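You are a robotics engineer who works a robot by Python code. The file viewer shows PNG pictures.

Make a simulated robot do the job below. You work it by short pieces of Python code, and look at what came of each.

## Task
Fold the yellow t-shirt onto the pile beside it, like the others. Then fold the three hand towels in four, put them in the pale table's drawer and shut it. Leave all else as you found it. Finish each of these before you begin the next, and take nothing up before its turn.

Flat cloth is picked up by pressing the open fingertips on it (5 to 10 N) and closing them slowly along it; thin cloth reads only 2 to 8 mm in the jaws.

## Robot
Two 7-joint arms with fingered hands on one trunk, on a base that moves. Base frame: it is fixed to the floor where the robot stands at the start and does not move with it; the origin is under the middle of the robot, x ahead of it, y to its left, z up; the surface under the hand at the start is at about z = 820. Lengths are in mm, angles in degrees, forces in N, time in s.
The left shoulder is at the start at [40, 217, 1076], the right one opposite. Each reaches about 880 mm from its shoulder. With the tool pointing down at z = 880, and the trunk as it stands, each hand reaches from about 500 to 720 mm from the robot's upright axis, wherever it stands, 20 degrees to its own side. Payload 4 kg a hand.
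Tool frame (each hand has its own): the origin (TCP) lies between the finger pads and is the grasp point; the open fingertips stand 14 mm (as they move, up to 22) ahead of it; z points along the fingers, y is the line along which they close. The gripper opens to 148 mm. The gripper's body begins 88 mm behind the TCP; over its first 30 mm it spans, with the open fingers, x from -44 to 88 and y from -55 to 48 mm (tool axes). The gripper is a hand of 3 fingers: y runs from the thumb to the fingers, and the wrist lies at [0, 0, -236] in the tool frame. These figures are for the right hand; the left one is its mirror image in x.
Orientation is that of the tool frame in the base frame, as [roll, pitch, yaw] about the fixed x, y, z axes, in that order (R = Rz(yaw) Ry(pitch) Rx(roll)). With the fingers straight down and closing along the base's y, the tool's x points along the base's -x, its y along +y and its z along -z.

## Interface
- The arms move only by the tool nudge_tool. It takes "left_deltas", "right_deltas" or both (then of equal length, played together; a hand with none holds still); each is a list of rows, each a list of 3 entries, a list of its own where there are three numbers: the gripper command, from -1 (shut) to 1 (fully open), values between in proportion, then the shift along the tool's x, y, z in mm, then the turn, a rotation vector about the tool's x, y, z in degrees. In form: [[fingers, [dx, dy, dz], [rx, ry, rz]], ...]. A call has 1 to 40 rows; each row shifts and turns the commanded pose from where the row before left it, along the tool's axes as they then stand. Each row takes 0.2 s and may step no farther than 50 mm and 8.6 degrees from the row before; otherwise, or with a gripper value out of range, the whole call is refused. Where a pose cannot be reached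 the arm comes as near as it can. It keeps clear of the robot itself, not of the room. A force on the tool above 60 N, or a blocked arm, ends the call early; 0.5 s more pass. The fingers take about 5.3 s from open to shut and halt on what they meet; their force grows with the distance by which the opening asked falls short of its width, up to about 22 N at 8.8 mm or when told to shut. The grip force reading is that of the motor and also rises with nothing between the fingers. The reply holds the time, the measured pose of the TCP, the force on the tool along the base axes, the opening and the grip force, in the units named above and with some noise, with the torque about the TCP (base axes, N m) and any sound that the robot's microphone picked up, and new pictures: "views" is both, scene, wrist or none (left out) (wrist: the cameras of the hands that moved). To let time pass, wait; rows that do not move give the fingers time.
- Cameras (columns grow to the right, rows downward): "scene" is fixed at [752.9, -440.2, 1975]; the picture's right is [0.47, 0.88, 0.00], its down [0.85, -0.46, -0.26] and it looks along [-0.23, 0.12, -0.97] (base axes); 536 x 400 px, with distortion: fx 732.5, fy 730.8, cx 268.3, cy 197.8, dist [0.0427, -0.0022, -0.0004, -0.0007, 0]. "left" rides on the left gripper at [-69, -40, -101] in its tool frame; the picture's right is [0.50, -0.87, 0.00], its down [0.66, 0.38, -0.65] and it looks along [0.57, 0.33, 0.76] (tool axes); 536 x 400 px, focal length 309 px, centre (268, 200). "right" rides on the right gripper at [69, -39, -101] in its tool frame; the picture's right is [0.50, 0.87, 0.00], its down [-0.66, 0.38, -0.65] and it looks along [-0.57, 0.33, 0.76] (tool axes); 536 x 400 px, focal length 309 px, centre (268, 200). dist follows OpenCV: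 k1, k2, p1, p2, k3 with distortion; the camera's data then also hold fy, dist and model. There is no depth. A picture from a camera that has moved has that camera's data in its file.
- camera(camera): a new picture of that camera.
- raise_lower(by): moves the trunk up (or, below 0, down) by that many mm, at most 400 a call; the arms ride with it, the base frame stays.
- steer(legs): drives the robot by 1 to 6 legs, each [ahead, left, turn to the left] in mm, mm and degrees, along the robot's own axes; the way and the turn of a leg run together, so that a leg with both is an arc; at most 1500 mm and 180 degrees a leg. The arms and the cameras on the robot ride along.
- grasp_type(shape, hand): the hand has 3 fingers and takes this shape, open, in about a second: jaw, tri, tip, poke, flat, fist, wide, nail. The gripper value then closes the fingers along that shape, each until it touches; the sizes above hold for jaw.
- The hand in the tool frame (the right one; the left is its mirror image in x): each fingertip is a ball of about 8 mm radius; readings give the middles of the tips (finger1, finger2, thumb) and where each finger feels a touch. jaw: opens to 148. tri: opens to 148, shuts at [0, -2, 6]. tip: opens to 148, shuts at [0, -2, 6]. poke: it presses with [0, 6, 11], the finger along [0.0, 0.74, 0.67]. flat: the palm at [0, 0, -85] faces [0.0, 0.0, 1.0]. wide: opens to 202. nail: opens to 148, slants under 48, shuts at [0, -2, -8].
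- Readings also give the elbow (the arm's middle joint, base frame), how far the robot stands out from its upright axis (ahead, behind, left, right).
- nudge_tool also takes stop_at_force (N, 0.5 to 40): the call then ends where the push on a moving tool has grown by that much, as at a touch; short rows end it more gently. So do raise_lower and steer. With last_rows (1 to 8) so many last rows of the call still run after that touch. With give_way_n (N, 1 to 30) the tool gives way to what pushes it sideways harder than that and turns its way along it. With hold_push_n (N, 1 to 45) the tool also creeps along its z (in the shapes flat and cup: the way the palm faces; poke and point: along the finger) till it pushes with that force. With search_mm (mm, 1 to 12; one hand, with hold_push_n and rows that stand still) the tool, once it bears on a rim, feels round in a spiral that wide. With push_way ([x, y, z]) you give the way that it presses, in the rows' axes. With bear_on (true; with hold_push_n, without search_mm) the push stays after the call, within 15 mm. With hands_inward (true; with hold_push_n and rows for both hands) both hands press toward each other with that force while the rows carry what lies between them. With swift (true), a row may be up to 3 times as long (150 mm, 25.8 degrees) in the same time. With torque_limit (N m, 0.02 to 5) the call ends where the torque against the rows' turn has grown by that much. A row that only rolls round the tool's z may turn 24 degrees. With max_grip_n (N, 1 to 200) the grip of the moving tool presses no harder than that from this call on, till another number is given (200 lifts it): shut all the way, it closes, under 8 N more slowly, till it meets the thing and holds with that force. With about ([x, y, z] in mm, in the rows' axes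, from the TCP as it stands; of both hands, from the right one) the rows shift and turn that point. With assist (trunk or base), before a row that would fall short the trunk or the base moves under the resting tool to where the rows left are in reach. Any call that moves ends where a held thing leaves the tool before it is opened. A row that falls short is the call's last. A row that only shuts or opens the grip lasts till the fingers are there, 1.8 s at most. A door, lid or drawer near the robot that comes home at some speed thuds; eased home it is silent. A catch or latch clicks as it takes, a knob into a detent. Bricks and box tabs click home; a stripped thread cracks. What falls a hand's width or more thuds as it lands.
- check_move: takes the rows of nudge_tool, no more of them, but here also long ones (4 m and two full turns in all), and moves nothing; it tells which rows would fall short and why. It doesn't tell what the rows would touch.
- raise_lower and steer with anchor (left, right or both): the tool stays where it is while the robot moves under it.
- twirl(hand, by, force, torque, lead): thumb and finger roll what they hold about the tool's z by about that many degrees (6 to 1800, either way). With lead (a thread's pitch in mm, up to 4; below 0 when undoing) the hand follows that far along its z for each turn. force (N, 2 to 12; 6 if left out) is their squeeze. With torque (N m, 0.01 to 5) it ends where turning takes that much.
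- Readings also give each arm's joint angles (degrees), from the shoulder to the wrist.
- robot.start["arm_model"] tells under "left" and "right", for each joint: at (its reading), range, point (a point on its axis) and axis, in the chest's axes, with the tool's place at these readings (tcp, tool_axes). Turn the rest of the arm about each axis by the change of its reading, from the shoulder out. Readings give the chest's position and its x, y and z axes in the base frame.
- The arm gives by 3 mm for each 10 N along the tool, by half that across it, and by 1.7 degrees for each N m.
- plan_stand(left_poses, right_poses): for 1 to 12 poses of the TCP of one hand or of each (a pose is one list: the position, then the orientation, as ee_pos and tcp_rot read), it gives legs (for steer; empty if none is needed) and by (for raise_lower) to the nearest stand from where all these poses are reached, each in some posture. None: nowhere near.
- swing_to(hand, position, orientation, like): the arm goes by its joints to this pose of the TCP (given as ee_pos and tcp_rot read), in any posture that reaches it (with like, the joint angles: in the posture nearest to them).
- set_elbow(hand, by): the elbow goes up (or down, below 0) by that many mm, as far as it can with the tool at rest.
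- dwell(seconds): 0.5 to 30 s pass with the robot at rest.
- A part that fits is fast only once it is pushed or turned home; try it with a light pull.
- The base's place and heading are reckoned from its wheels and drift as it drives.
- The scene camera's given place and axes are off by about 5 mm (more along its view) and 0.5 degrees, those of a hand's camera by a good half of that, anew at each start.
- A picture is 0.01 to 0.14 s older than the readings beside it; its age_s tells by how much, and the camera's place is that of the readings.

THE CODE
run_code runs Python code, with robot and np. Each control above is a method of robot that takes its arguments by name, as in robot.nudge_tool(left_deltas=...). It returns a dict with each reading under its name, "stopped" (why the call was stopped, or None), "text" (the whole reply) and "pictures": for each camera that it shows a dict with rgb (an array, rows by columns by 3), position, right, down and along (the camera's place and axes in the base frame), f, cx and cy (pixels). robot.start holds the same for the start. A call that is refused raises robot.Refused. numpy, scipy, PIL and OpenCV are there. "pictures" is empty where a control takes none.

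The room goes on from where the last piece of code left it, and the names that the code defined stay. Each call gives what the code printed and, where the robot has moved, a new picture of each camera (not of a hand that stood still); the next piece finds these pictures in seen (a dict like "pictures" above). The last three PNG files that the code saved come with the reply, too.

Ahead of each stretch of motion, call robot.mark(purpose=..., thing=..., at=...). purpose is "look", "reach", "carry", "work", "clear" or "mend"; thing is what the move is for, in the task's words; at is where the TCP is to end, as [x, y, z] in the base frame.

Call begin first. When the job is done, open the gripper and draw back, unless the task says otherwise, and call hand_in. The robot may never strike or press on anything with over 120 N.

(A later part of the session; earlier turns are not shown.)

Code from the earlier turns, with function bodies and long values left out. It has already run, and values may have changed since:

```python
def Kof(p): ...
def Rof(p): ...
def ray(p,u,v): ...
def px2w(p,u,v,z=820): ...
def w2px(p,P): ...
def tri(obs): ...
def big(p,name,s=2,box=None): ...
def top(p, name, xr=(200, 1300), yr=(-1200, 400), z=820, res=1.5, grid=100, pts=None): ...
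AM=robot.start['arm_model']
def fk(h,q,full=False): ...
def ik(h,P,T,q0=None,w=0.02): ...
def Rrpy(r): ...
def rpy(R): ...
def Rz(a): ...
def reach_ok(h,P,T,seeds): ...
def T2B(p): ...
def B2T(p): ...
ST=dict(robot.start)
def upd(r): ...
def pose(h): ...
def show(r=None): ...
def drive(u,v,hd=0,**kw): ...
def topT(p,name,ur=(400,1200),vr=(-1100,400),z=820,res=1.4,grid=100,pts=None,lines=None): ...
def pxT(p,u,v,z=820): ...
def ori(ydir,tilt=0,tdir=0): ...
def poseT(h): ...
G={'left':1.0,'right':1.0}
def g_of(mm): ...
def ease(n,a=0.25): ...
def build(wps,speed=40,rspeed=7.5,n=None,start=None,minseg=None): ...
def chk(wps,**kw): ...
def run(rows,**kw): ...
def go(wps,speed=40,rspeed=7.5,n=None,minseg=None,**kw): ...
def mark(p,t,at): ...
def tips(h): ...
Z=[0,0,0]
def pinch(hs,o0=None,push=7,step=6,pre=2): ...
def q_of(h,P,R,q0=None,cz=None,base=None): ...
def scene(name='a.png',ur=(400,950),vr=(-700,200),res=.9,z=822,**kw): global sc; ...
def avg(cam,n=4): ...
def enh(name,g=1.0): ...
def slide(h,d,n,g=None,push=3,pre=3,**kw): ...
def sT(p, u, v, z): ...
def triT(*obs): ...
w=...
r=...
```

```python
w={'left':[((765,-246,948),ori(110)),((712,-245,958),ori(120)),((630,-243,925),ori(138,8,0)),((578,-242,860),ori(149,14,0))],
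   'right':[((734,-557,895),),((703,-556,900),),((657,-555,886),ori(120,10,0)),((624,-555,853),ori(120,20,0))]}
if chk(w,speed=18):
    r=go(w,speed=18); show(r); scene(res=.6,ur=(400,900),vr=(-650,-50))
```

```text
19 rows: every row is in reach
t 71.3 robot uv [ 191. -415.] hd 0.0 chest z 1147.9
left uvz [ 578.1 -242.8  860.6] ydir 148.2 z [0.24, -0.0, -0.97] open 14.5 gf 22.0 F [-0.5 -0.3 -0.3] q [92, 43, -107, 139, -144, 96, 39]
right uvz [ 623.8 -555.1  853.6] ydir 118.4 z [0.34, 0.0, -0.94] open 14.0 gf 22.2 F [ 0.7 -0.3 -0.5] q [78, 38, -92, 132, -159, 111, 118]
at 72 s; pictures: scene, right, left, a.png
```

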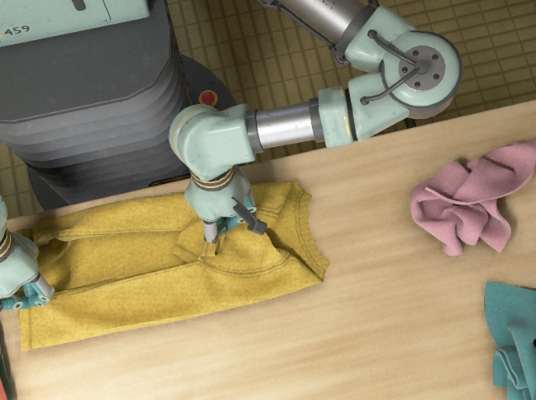

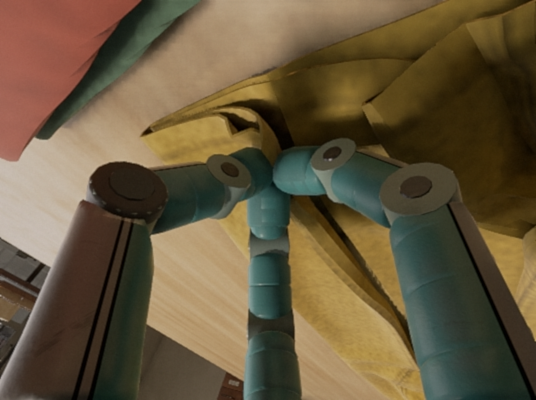

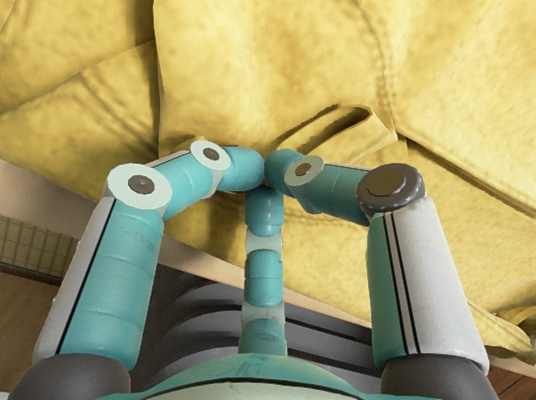

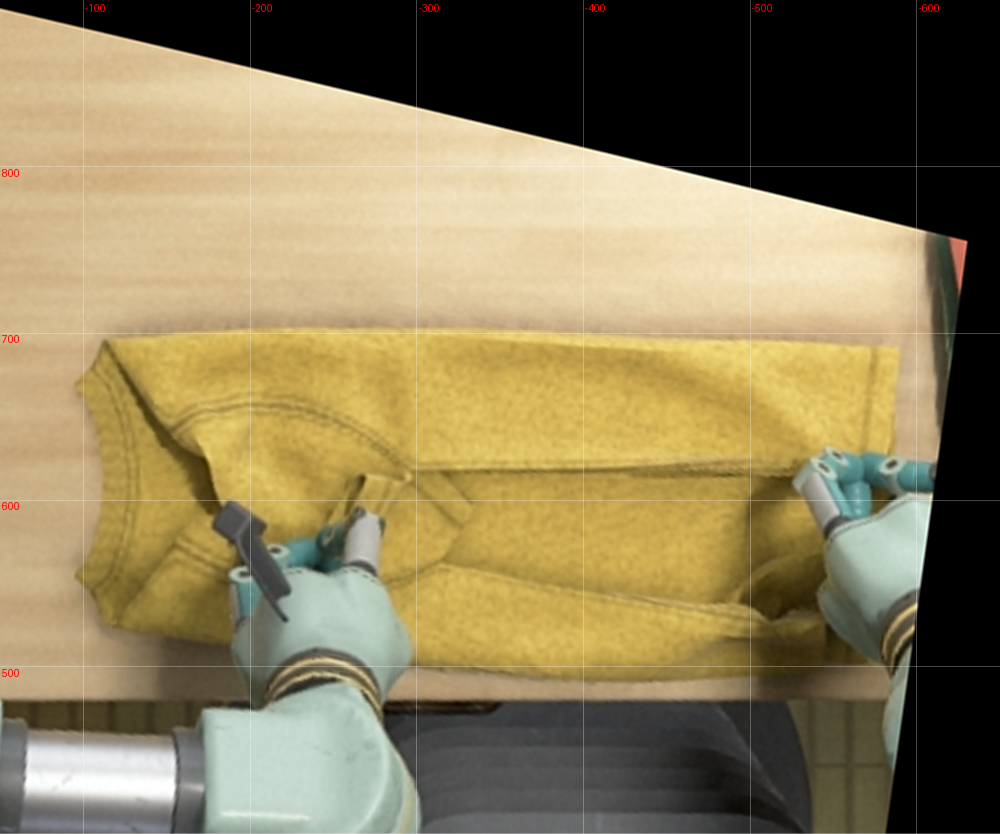

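```python
mark('clear','yellow t-shirt',(640,-170,960))
w={'left':[((574,-242,851),None,-1),((570,-242,854),None,g_of(33)),((570,-238,900),),((720,-130,965),ori(90))],
   'right':[((621,-555,846),None,-1),((617,-555,849),None,g_of(33)),((612,-553,895),),((540,-330,965),ori(90))]}
if chk(w,speed=35,minseg=[1,3.5,1,1]):
    r=go(w,speed=35,minseg=[1,3.5,1,1]); show(r); scene(res=.6,ur=(400,900),vr=(-650,-50))
```

```text
17 rows: every row is in reach
t 76.3 robot uv [ 191. -415.] hd 0.0 chest z 1147.9
left uvz [ 720.6 -130.   965.3] ydir 90.2 z [-0.01, -0.0, -1.0] open 32.9 gf 0.1 F [ 0.  -0.4 -0.3] q [111, 45, -113, 93, -106, 98, -76]
right uvz [ 539.7 -329.7  963. ] ydir 90.2 z [-0.0, -0.01, -1.0] open 33.4 gf 0.0 F [-0.8 -0.8  0.1] q [85, -2, -75, 108, -141, 136, 148]
at 76 s; pictures: scene, right, left, a.png
```

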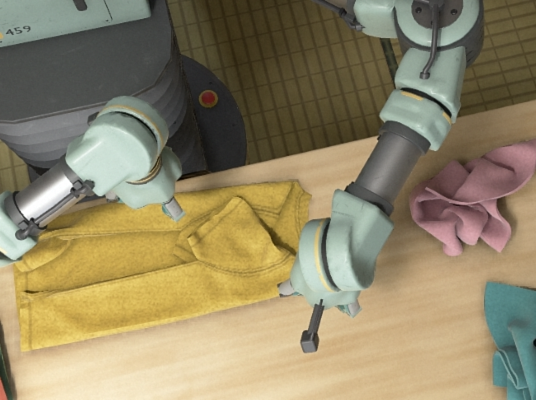

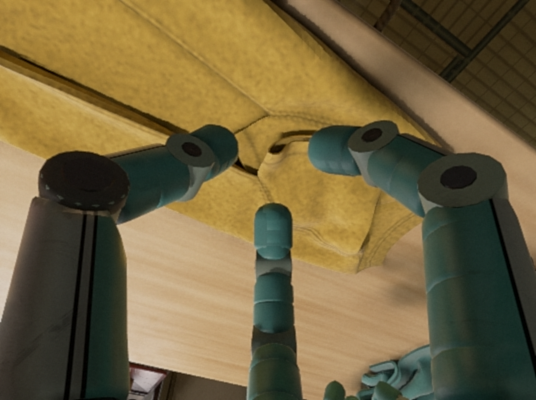

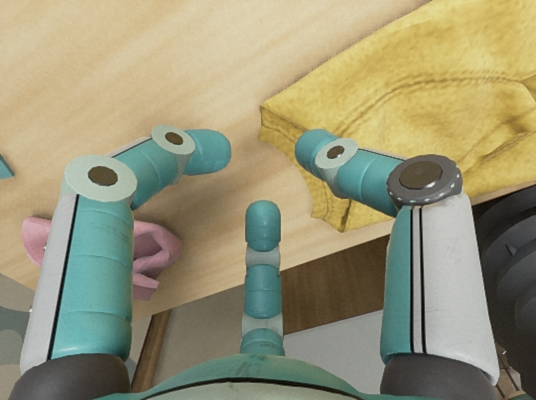

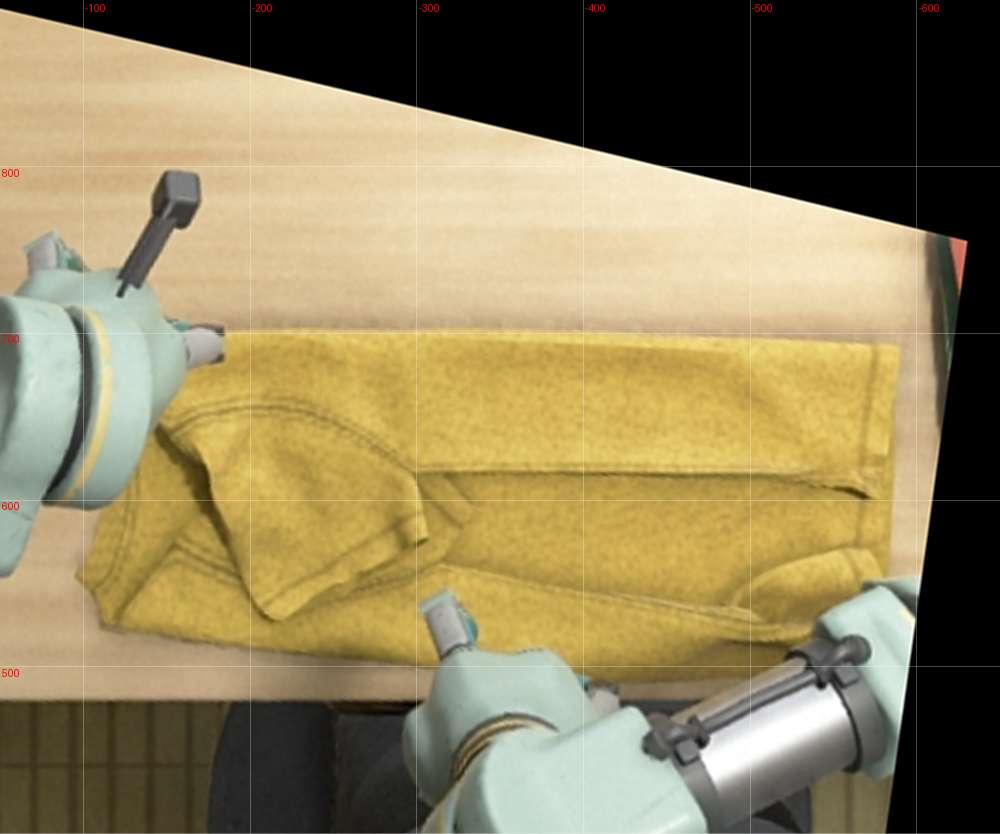

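```python
pl=avg('left',3); topT(pl,'a.png',ur=(480,760),vr=(-260,-20),res=.3,z=824,grid=20)
def solve_path(h,poses,base,cz=None,q0=None,verbose=True):
    q=ST[h+'_joint angles'] if q0 is None else q0; out=[]
    for P,R in poses:
        q,e,a,el=q_of(h,P,R,q,cz,base); out.append((q,e,a,el))
        if verbose: print(h,P,np.round(q).astype(int),'err',round(e,1),round(a,1),'elbow',el)
    return out
for b in [(191,-415,0),(120,-330,0)]:
    print(b)
    solve_path('right',[((540,-200,900),ori(90)),((540,-112,836),ori(90)),((535,-220,1010),ori(90)),((530,-345,1055),ori(90)),((525,-480,1010),ori(90)),((520,-575,860),ori(90))],b)
    solve_path('left',[((685,-112,836),ori(90)),((680,-220,1010),ori(90)),((675,-345,1055),ori(90)),((670,-480,1010),ori(90)),((668,-575,860),ori(90))],b)
chk({'left':[((685,-112,890),),((685,-112,838),)],'right':[((540,-112,890),),((540,-112,838),)]})
```

```text
(191, -415, 0)
right (540, -200, 900) [  80  -20  -82   82 -144  123  147] err 0.0 0.0 elbow [ 560.  -475.9 1096.2]
right (540, -112, 836) [  76  -21  -90   77 -137  102  156] err 49.1 7.3 elbow [ 551.5 -470.4 1067.8]
right (535, -220, 1010) [  96  -17  -78   85 -128  124  150] err 0.0 0.0 elbow [ 568.5 -492.7 1194.8]
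right (530, -345, 1055) [ 101    2  -75  107 -119  126  154] err 0.0 0.0 elbow [ 588.6 -611.2 1229. ]
right (525, -480, 1010) [  95   24  -75  128 -119  124  153] err 0.0 0.0 elbow [ 575.  -749.4 1190.9]
right (520, -575, 860) [  80   43  -91  138 -136  110  150] err 0.0 0.0 elbow [ 516.3 -854.4 1100.5]
left (685, -112, 836) [  97   49 -115   99 -112   83  -65] err 0.0 0.0 elbow [ 489.6   63.4 1167.2]
left (680, -220, 1010) [ 115   37 -110  101 -102  100  -62] err 0.0 0.0 elbow [ 513.9    3.3 1269.9]
left (675, -345, 1055) [ 112   21  -97   93 -104  109  -54] err 0.0 0.0 elbow [ 557.1  -91.9 1280.1]
left (670, -480, 1010) [ 107    2  -97   81 -105  104  -45] err 0.0 0.0 elbow [ 581.8 -215.  1253.9]
left (668, -575, 860) [  93  -15 -107   63 -106   90  -40] err 0.0 0.0 elbow [ 576.6 -318.5 1158.5]
(120, -330, 0)
right (540, -200, 900) [  80   -6  -81   87 -143  124  138] err 0.0 0.0 elbow [ 516.2 -475.4 1095.1]
right (540, -112, 836) [  76  -21  -87   63 -140  111  138] err 0.0 0.0 elbow [ 482.1 -385.4 1074.5]
right (535, -220, 1010) [  95   -3  -79   89 -129  126  139] err 0.0 0.0 elbow [ 521.  -493.7 1191. ]
right (530, -345, 1055) [ 100   16  -76  105 -122  129  136] err 0.0 0.0 elbow [ 512.7 -615.1 1221.1]
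right (525, -480, 1010) [ 100   39  -84  120 -117  119  132] err 0.0 0.0 elbow [ 458.6 -748.8 1208.1]
right (520, -575, 860) [  82   54  -91  124 -131  105  127] err 0.0 0.0 elbow [ 394.8 -823.9 1117.1]
left (685, -112, 836) [  96   31 -116   81 -104   81  -66] err 0.0 0.0 elbow [ 485.4   56.8 1170.4]
left (680, -220, 1010) [ 111   20 -108   78 -100  101  -67] err 0.0 0.0 elbow [ 493.8  -12.6 1264.5]
left (675, -345, 1055) [ 113    2 -106   62  -97  107  -67] err 0.0 0.0 elbow [ 500.1 -127.2 1284.8]
left (670, -480, 1010) [ 101  -21  -90   33 -121  118  -75] err 1.8 0.3 elbow [ 484.8 -269.8 1210.6]
left (668, -575, 860) [  83  -21  -90   45 -126   97  -54] err 46.7 6.9 elbow [ 488.6 -270.  1111.9]
9 rows: right hand would fall short: row 5, 6, 7 (row 5: joint 2 at its end (1 is at the shoulder); short by 36.0 mm and 0.0 degrees; no clear posture reaches the last pose from here; it does with the base 0.0 mm ahead and 100.0 to the left; it does with the tool turned by [26.0, 15.0, 0.0] degrees about the base axes; with assist the robot looks for a place from which the rows are in reach)
at 76 s; pictures: scene, a.png
```

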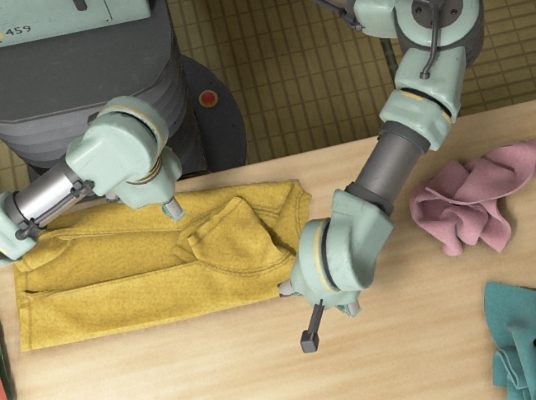

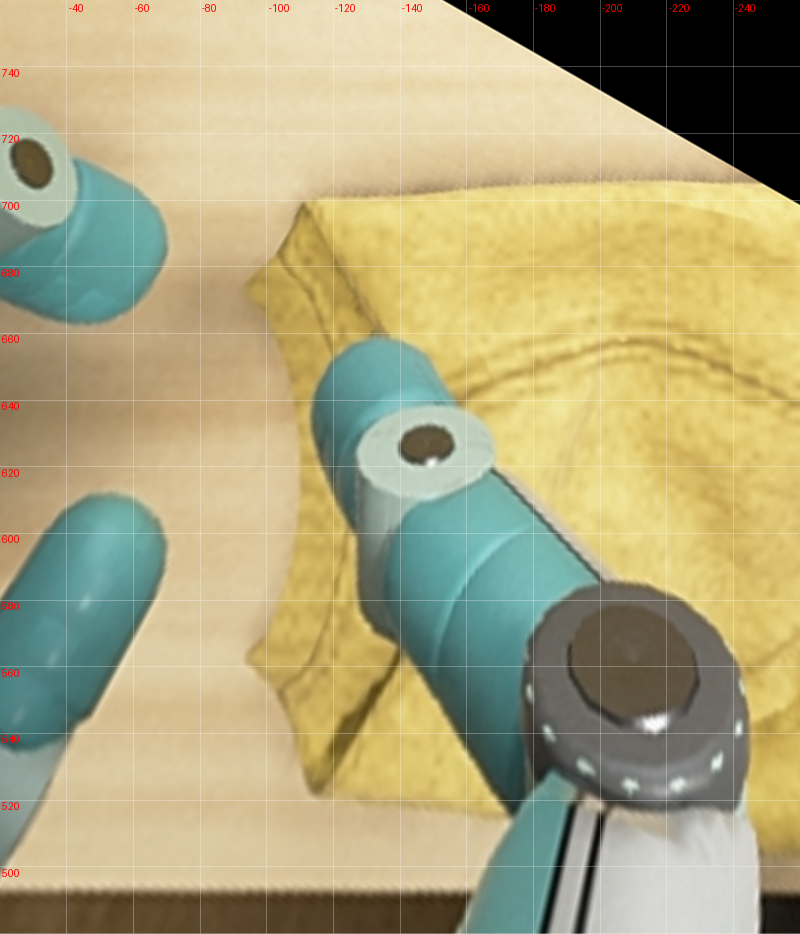

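```python
def marg(h,q):
    rg=np.array(AM[h]['range']); return float(np.min(np.minimum(q-rg[:,0],rg[:,1]-q)))
for u in (130,160,190):
    for v in (-320,-340,-360):
        b=(u,v,0)
        a=q_of('right',(536,-114,836),ori(90),[78,-15,-85,70,-140,112,138],None,b)
        c=q_of('left',(678,-578,845),ori(90),[93,-15,-107,63,-106,90,-40],None,b)
        print(b,'R',round(a[1],1),np.round(a[0]).astype(int),'L',round(c[1],1),np.round(c[0]).astype(int))
```

```text
(130, -320, 0) R 0.0 [  76  -18  -88   70 -140  112  142] L 54.4 [  82  -21  -90   45 -127   94  -52]
(130, -340, 0) R 3.2 [  78  -21  -90   66 -136  108  143] L 43.5 [  82  -21  -90   44 -127   96  -54]
(130, -360, 0) R 15.5 [  78  -21  -90   67 -136  106  145] L 32.9 [  82  -21  -90   42 -128   98  -57]
(160, -320, 0) R 0.0 [  76  -18  -89   77 -140  112  148] L 45.6 [  81  -21  -90   50 -128   97  -49]
(160, -340, 0) R 1.4 [  77  -21  -90   72 -139  110  148] L 34.3 [  81  -21  -90   48 -129   99  -51]
(160, -360, 0) R 13.8 [  77  -21  -90   73 -137  108  149] L 23.3 [  81  -21  -90   46 -129  100  -53]
(190, -320, 0) R 0.0 [  76  -18  -91   83 -139  112  154] L 38.2 [  81  -21  -90   54 -130   99  -45]
(190, -340, 0) R 1.4 [  76  -21  -90   78 -141  112  152] L 26.5 [  81  -21  -90   53 -130  101  -47]
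(190, -360, 0) R 13.8 [  76  -21  -90   78 -139  110  153] L 15.1 [  81  -21  -90   51 -131  103  -50]
at 76 s; pictures: none, as the robot has not moved
```

```python
mark('reach','yellow t-shirt',(697,-114,840))
r=drive(165,-305); show(r)
w={'left':[((697,-113,890),ori(65),g_of(34)),((697,-113,846),)],
   'right':[((526,-118,890),ori(115),g_of(34)),((526,-118,846),)]}
if chk(w,speed=28):
    r=go(w,speed=28); show(r)
    pr=avg('right',2); pl=avg('left',2)
    def tipsT(h):
        P,R=poseT(h); return np.array(ST[h+'_fingertips'])@R.T+P
    topT(pr,'a.png',ur=(470,600),vr=(-180,-50),res=.2,z=824,grid=20,pts=tipsT('right'))
    topT(pl,'b.png',ur=(630,760),vr=(-180,-50),res=.2,z=824,grid=20,pts=tipsT('left'))
```

```text
t 78.4 robot uv [ 168.9 -306.3] hd -0.1 chest z 1147.9
left uvz [695.1 -22.8 965. ] ydir 90.2 z [-0.01, -0.0, -1.0] open 32.9 gf 0.1 F [-0.2 -0.3 -0.3] q [111, 45, -113, 93, -106, 98, -76]
right uvz [ 514.  -222.5  962.9] ydir 90.3 z [0.0, -0.0, -1.0] open 33.4 gf 0.0 F [-0.7 -0.2  0.4] q [85, -2, -75, 109, -142, 136, 148]
8 rows: every row is in reach
t 80.5 robot uv [ 168.9 -306.3] hd -0.1 chest z 1147.3
left uvz [ 696.1 -112.1  845.9] ydir 65.0 z [-0.0, -0.0, -1.0] open 33.4 gf 0.0 F [ 0.2 -0.1  0.2] q [97, 34, -112, 94, -110, 84, -82]
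right uvz [ 525.7 -117.2  846.4] ydir 115.0 z [0.0, 0.0, -1.0] open 33.6 gf 0.1 F [ 0.1 -0.2  0.8] q [78, -16, -89, 86, -140, 114, 128]
at 81 s; pictures: scene, right, left, a.png, b.png
```

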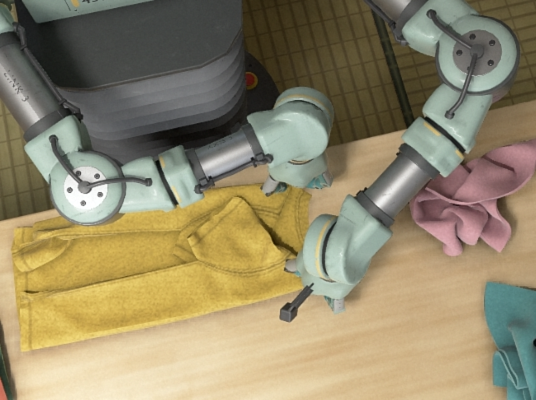

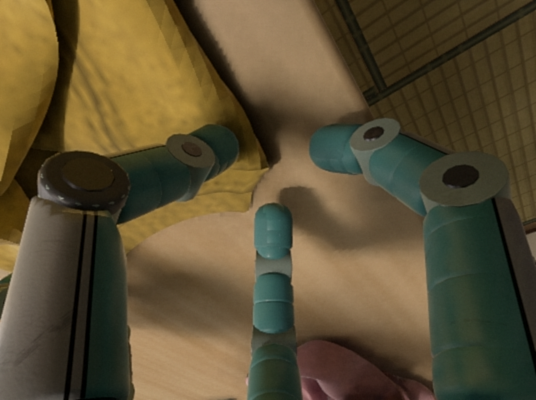

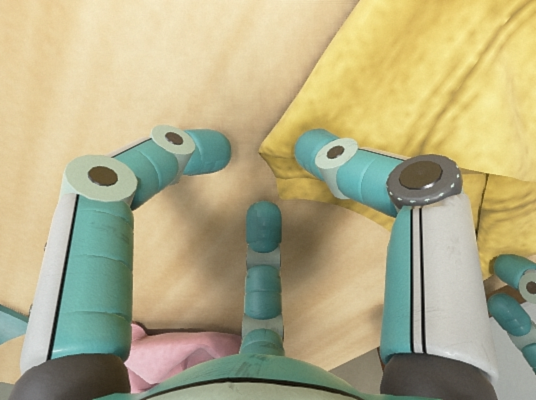

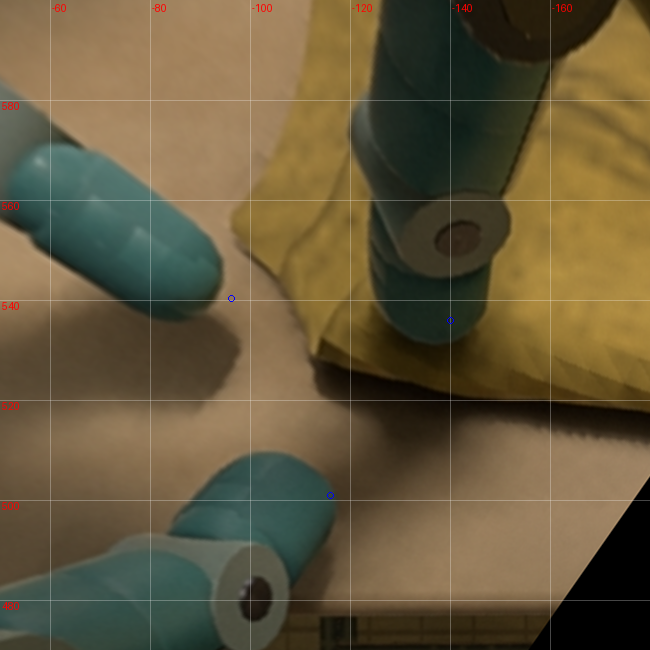

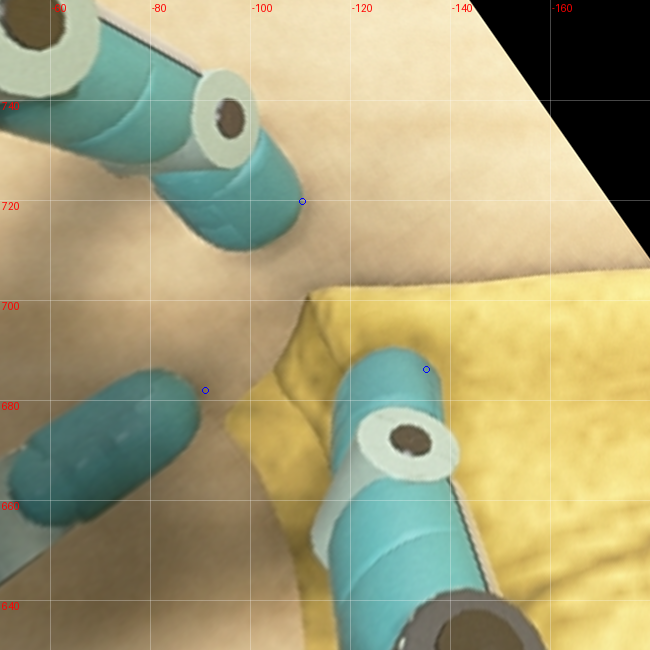

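```python
def pinch(hs,push=6,step=6,pre=5,shift=None):
    o={h:(G[h]+1)*74 for h in hs}; om=max(o.values())
    n=max(1,int(round((om-12)/step)))
    rows={}
    for h in hs:
        P,R=poseT(h); d=(R.T@np.array((shift or {}).get(h,(0,0,0)),float)).tolist()
        rows[h]=[[G[h],d,Z]]+[[G[h],Z,Z]]*(pre-1)+[[g_of(x),Z,Z] for x in np.linspace(o[h],12,n+1)[1:]]+[[-1,Z,Z]]*2
    return run(rows,hold_push_n=push)
def look2():
    big(avg('right',2),'b.png',2.4,(90,10,450,310)); big(avg('left',2),'c.png',2.4,(90,10,450,310))
mark('work','yellow t-shirt',(697,-116,834))
r=pinch(['left','right'],push=6,pre=6,shift={'left':(0,-4,-4),'right':(2,-3,-4)}); show(r); look2()
```

```text
t 85.6 robot uv [ 168.9 -306.3] hd -0.1 chest z 1147.4
left uvz [ 696.9 -117.   833.6] ydir 65.0 z [0.0, -0.0, -1.0] open 12.0 gf 22.2 F [-0.1 -0.8  5.2] q [95, 34, -112, 93, -110, 83, -81]
right uvz [ 528.2 -120.2  834.6] ydir 115.0 z [0.0, 0.0, -1.0] open 14.5 gf 22.1 F [ 1.4 -1.1  6.6] q [76, -15, -90, 85, -141, 113, 128]
at 86 s; pictures: scene, right, left, b.png, c.png
```

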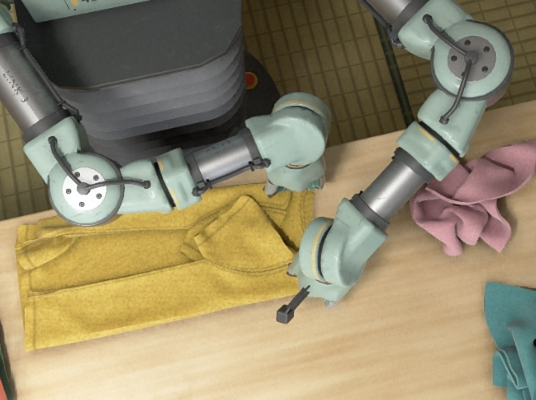

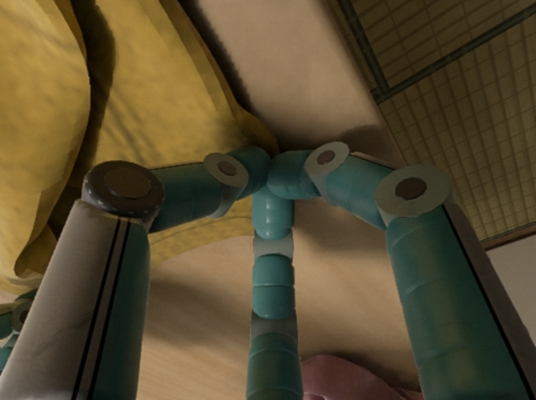

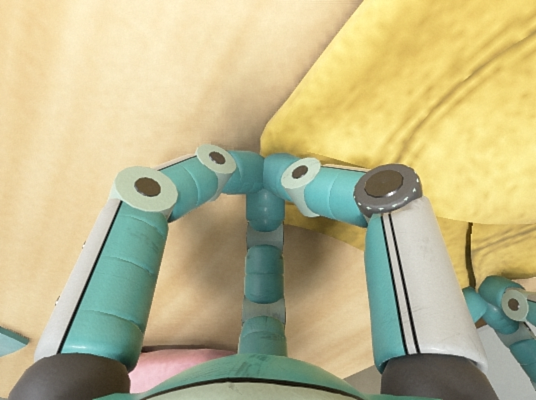

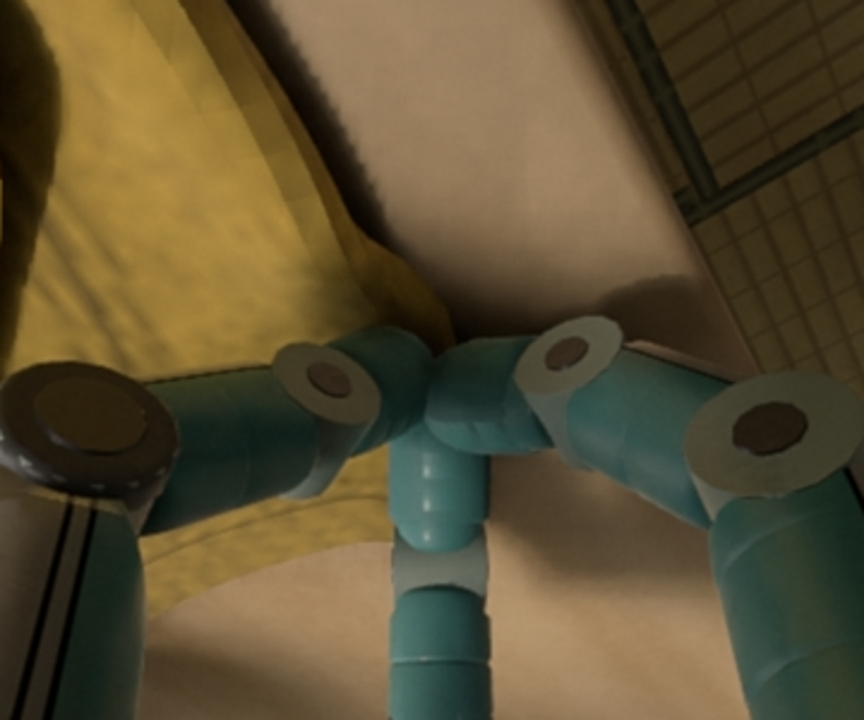

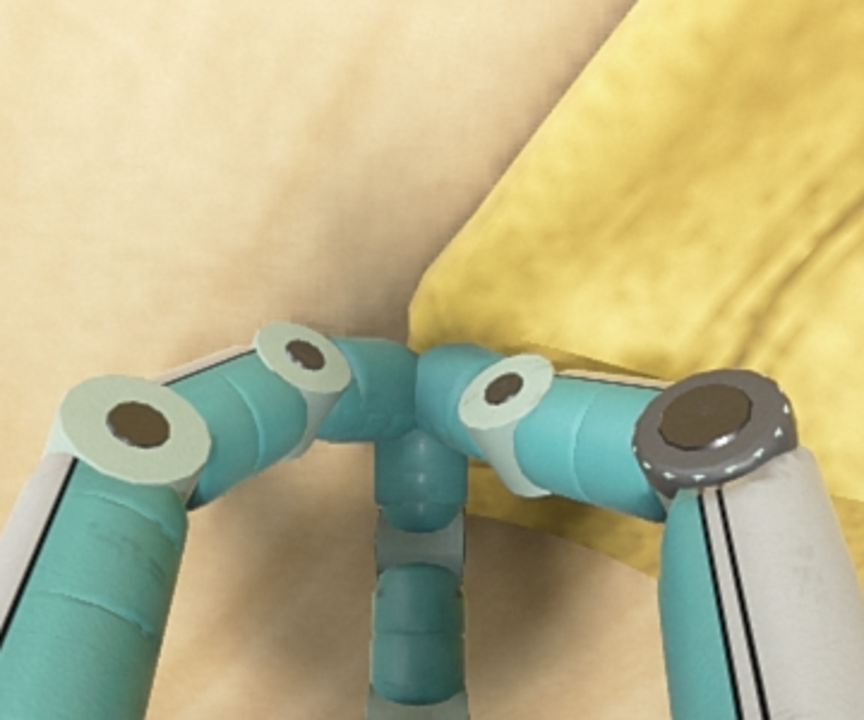

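```python
print(tips('left'),tips('right'))
mark('work','yellow t-shirt',(690,-260,1040))
w={'left':[((697,-121,880),)],'right':[((527,-124,880),)]}
r=go(w,speed=14); show(r); look2()
```

```text
[[-5.4  1.3  1.7]
 [ 4.8  2.4  2.4]
 [ 0.  -6.4  2.4]] [[ 4.9  3.4  1.5]
 [-6.2  3.3  2.3]
 [-0.3 -9.8  2.5]]
STOPPED stopped in row 4 (left hand): the held thing left the tool; the commanded pose is now the measured one
STOPPED stopped in row 4 (left hand): the held thing left the tool; the commanded pose is now the measured one
t 86.8 robot uv [ 168.9 -306.3] hd -0.1 chest z 1147.4
left uvz [ 697.1 -119.9  876.5] ydir 65.0 z [0.0, -0.0, -1.0] open 1.4 gf 0.0 F [ 0.2  0.1 -0.1] q [100, 34, -112, 94, -108, 87, -83]
right uvz [ 527.1 -124.   878.3] ydir 115.0 z [0.0, 0.0, -1.0] open 13.8 gf 21.9 F [-0.9 -0.8  0.3] q [81, -14, -87, 88, -138, 117, 128]
at 87 s; pictures: scene, right, left, b.png, c.png
```

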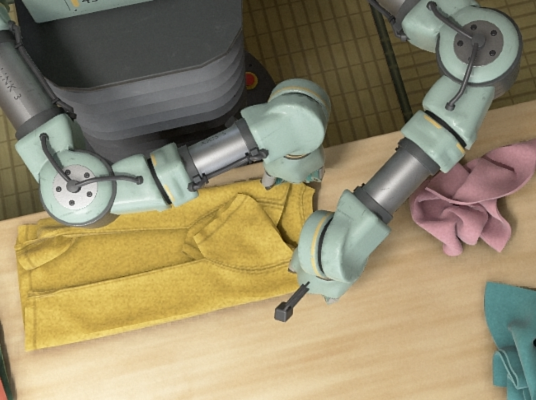

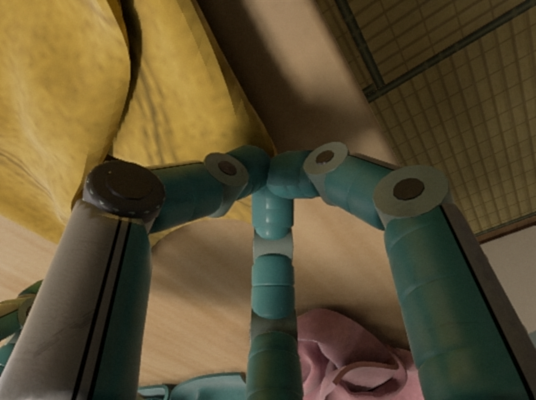

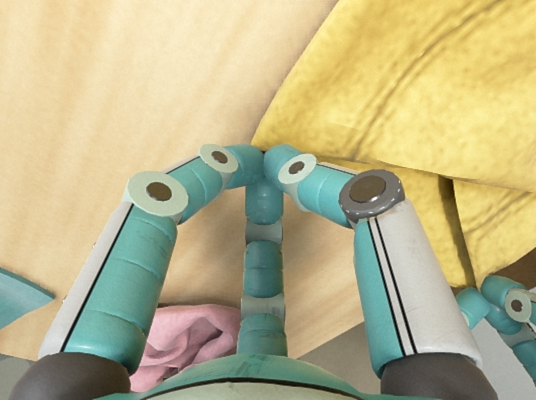

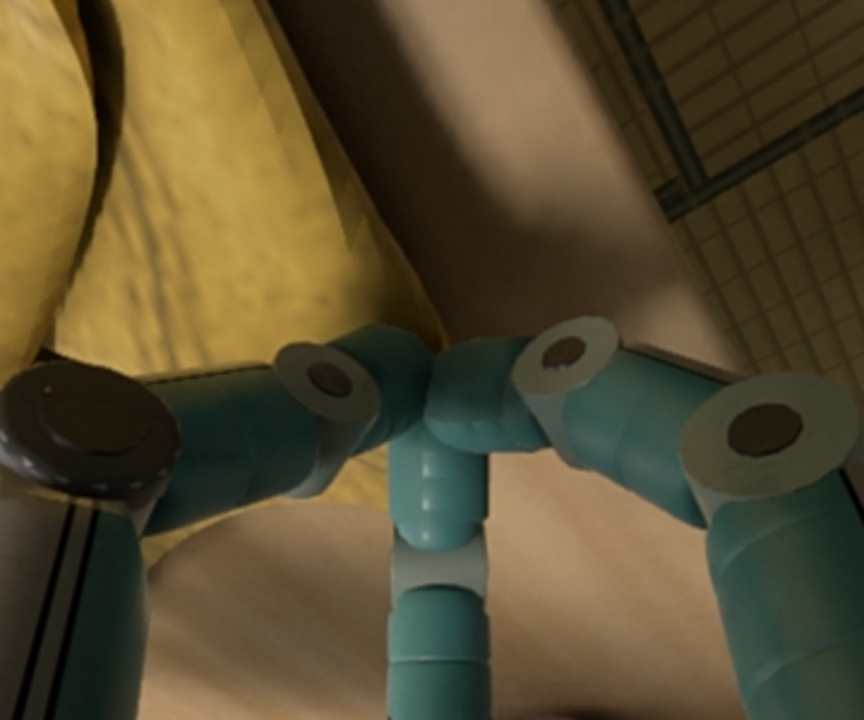

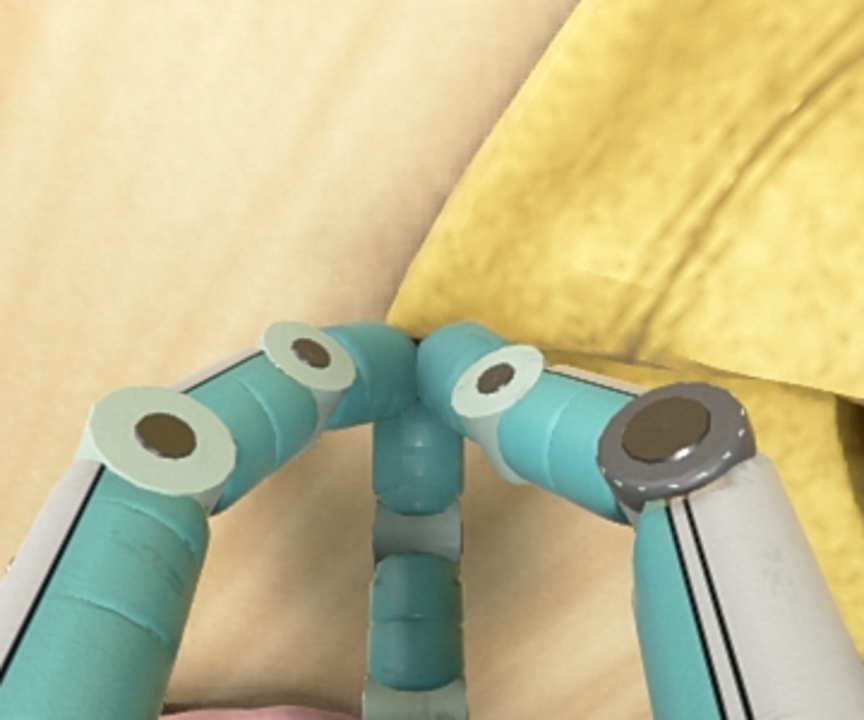

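```python
mark('mend','yellow t-shirt',(692,-120,846))
w={'left':[((694,-119,872),None,g_of(46)),((692,-119,852),)]}
r=go(w,speed=14,minseg=[5,1]); show(r)
pl=avg('left',2); topT(pl,'a.png',ur=(630,760),vr=(-180,-50),res=.2,z=826,grid=20,pts=tipsT('left'))
```

```text
t 89.8 robot uv [ 168.9 -306.3] hd -0.1 chest z 1147.3
left uvz [ 692.2 -119.2  851.8] ydir 65.0 z [0.0, -0.0, -1.0] open 44.2 gf 0.0 F [0.  0.2 0.8] q [97, 34, -112, 95, -110, 85, -80]
right uvz [ 527.1 -124.2  878.1] ydir 115.0 z [0.0, 0.0, -1.0] open 13.8 gf 22.0 F [-0.6 -0.2  0.2] q [81, -14, -87, 88, -138, 117, 128]
at 90 s; pictures: scene, left, a.png
```

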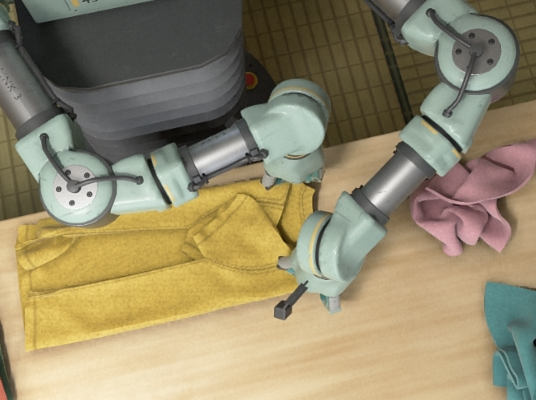

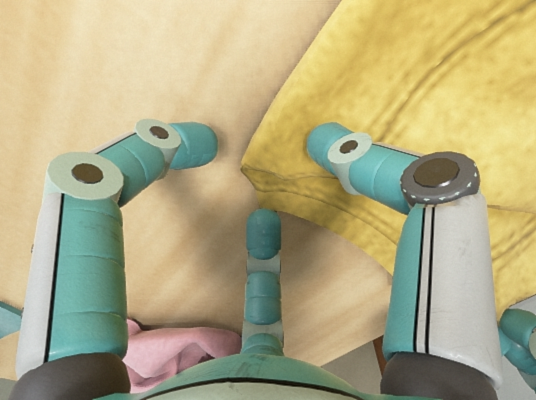

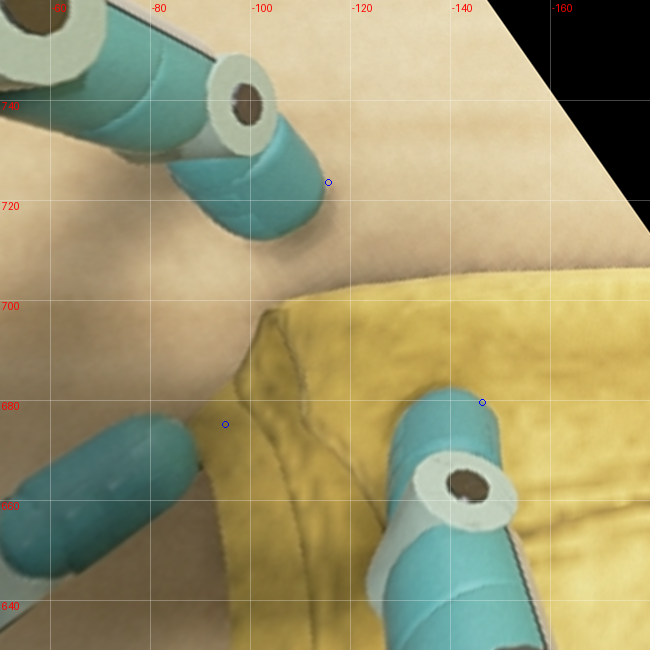

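```python
r=pinch(['left'],push=7,pre=6,shift={'left':(2,1,-9)}); show(r); print(tips('left'))
big(avg('left',2),'b.png',2.4,(90,10,450,310))
if ST['left_opening']>8:
    mark('work','yellow t-shirt',(690,-260,1040))
    r=go({'left':[((695,-122,880),)]},speed=14); show(r)
```

```text
t 94.5 robot uv [ 168.9 -306.3] hd -0.1 chest z 1147.4
left uvz [ 693.8 -118.9  833.9] ydir 65.0 z [0.0, -0.01, -1.0] open 20.0 gf 22.5 F [-1.3 -1.5  6.4] q [95, 34, -112, 93, -111, 83, -80]
right uvz [ 526.8 -124.3  878.3] ydir 115.0 z [0.0, 0.0, -1.0] open 13.8 gf 22.1 F [-0.1 -0.1 -0.3] q [81, -14, -87, 88, -138, 117, 128]
[[ -7.2   2.4   1.1]
 [  7.7   4.2   1.3]
 [ -0.2 -10.8   1.9]]
t 95.9 robot uv [ 168.9 -306.3] hd -0.1 chest z 1147.3
left uvz [ 695.  -121.2  877. ] ydir 65.0 z [0.0, -0.0, -1.0] open 19.6 gf 22.3 F [-0.9 -0.4 -0.7] q [100, 34, -112, 95, -108, 87, -82]
right uvz [ 527.2 -124.2  878.2] ydir 115.0 z [0.0, 0.0, -1.0] open 13.8 gf 22.1 F [ 0.3 -0.   0.1] q [81, -14, -87, 88, -138, 117, 128]
at 96 s; pictures: scene, left, b.png
```

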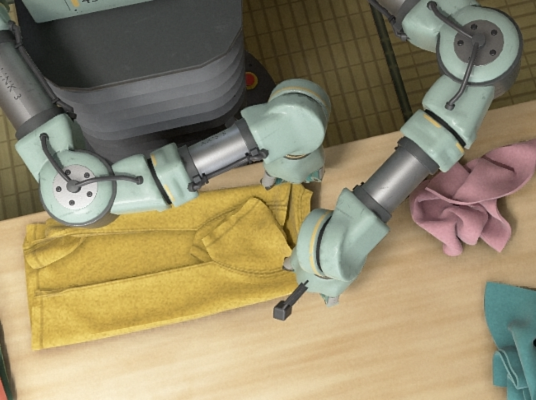

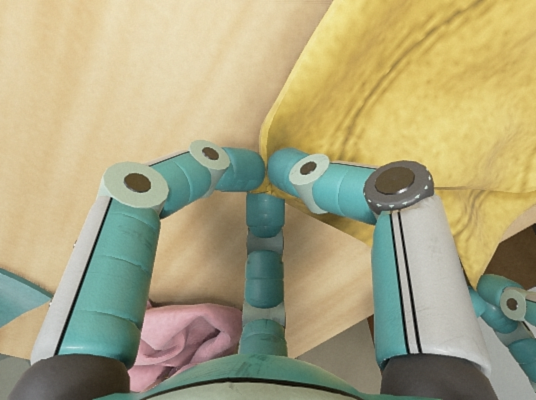

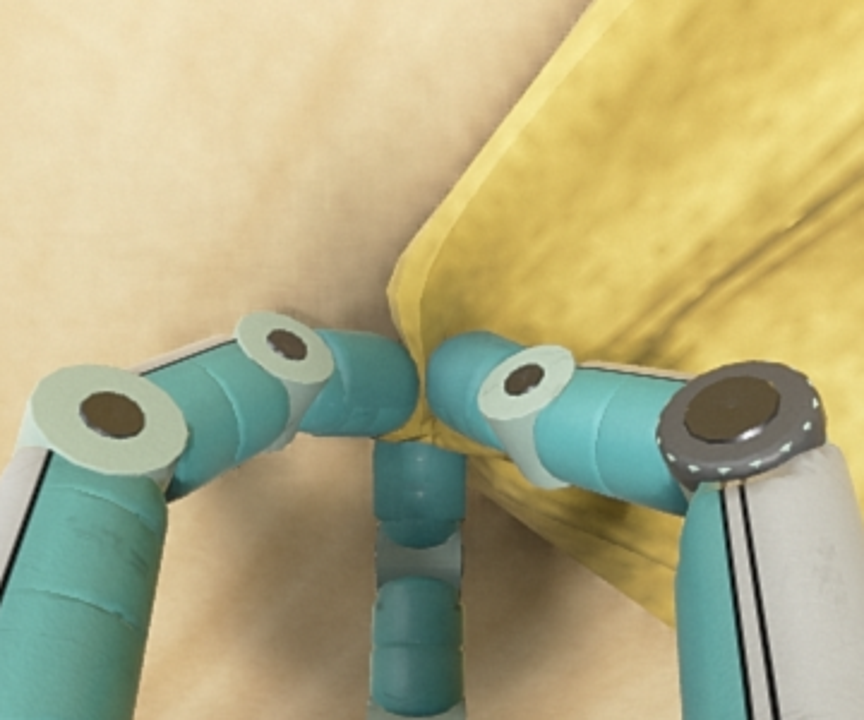

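```python
sc=avg('scene',2); print('hem far',pxT(sc,32,349,823),'hem near',pxT(sc,24,224,826))
w={'left':[((693,-148,940),),((691,-200,1000),),((689,-262,1030),)],
   'right':[((525,-150,940),),((523,-202,1000),),((521,-264,1030),)]}
if chk(w,speed=22):
    r=go(w,speed=22); show(r); scene(res=.6,ur=(400,900),vr=(-650,-50))
```

```text
hem far [ 693.4 -572.1  823. ] hem near [ 496.  -554.3  826. ]
12 rows: every row is in reach
t 99.7 robot uv [ 168.9 -306.3] hd -0.1 chest z 1147.3
left uvz [ 689.1 -261.7 1029.8] ydir 65.0 z [0.0, -0.0, -1.0] open 19.6 gf 21.8 F [-0.7  0.1 -0.4] q [113, 16, -105, 84, -99, 102, -82]
right uvz [ 519.9 -264.  1030.4] ydir 115.0 z [0.0, 0.0, -1.0] open 13.8 gf 21.7 F [ 0.1 -0.1 -0.2] q [97, 5, -74, 111, -124, 129, 126]
at 100 s; pictures: scene, right, left, a.png
```

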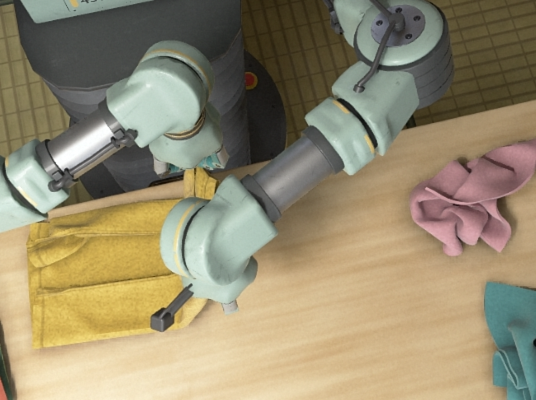

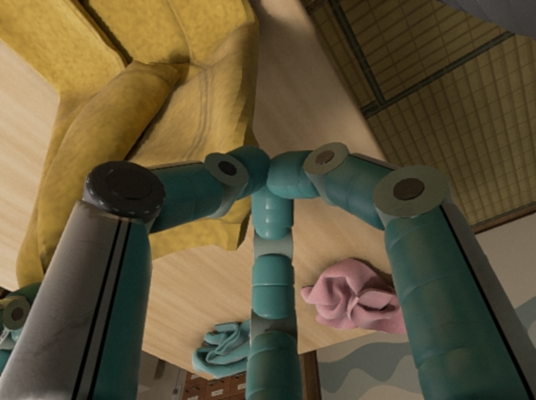

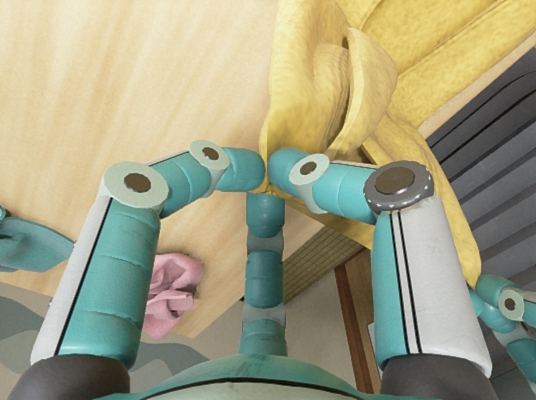

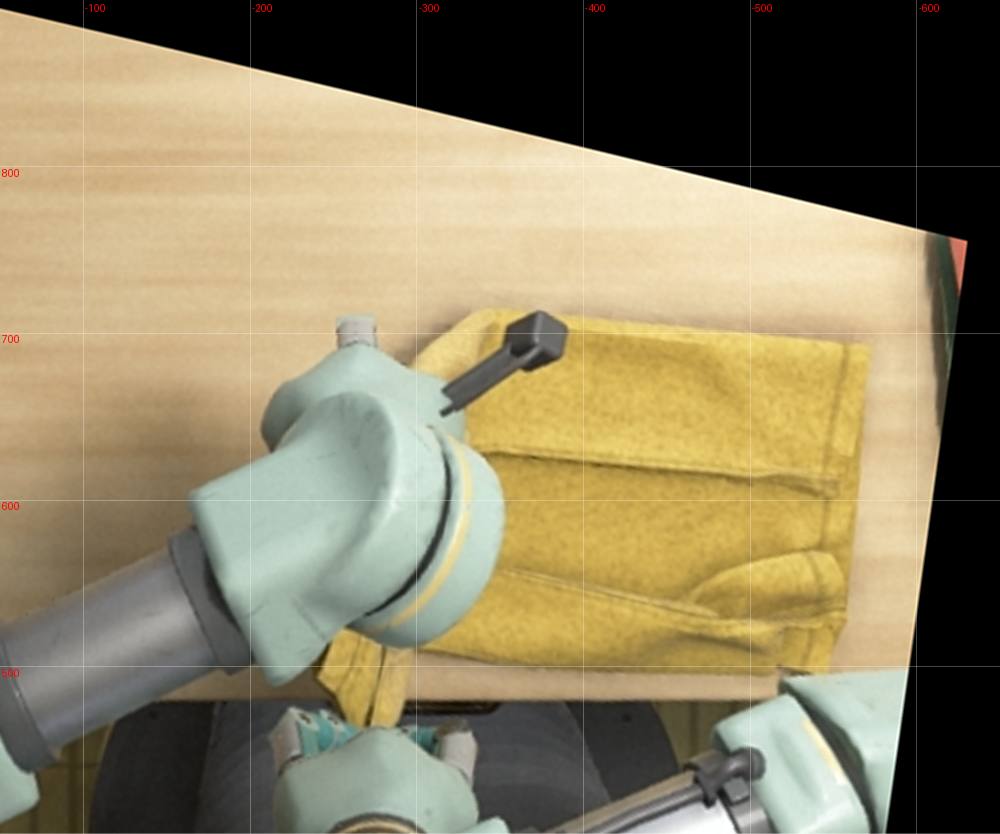

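```python
b=(178,-506,0)
solve_path('left',[((694,-470,1005),ori(65,15,90)),((684,-520,940),ori(62,28,90)),((678,-548,868),ori(60,38,90))],b)
solve_path('right',[((526,-468,1005),ori(115,15,90)),((517,-514,940),ori(112,28,90)),((512,-538,868),ori(110,38,90))],b)
w={'left':[((680,-270,1008),ori(65,15,90))],'right':[((512,-268,1008),ori(115,15,90))]}
if chk(w,speed=14,rspeed=5):
    r=go(w,speed=14,rspeed=5); 
    mark('work','yellow t-shirt',(680,-548,868))
    r=drive(178,-506); show(r); scene(res=.6,ur=(400,900),vr=(-650,-50))
```

```text
left (694, -470, 1005) [ 111    4 -109   78 -108  113  -85] err 0.0 0.0 elbow [ 562.4 -288.  1274. ]
left (684, -520, 940) [ 105  -13 -118   64 -111  119  -89] err 0.0 0.0 elbow [ 559.5 -393.8 1228.5]
left (678, -548, 868) [  84  -21 -103   47 -162  149 -114] err 4.2 0.6 elbow [ 546.6 -445.3 1109. ]
right (526, -468, 1005) [  86   15  -68  122 -126  118  133] err 0.0 0.0 elbow [ 578.7 -785.2 1134.2]
right (517, -514, 940) [  71   32  -68  135 -127   98  137] err 0.0 0.0 elbow [ 530.6 -888.2 1056.3]
right (512, -538, 868) [  56   44  -70  135 -129   77  133] err 0.0 0.0 elbow [ 459.8 -952.4 1000.3]
4 rows: every row is in reach
t 104.0 robot uv [ 173.3 -502.2] hd -0.1 chest z 1147.0
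left uvz [ 688.4 -468.3 1008.4] ydir 64.4 z [0.0, 0.26, -0.97] open 19.6 gf 21.7 F [-0.2 -0.4 -0.2] q [115, 5, -113, 80, -102, 109, -82]
right uvz [ 520.2 -466.7 1007.9] ydir 115.9 z [-0.0, 0.26, -0.97] open 13.8 gf 21.7 F [ 0.1 -0.4 -0.2] q [84, 13, -65, 123, -129, 122, 132]
at 104 s; pictures: scene, right, left, a.png
```

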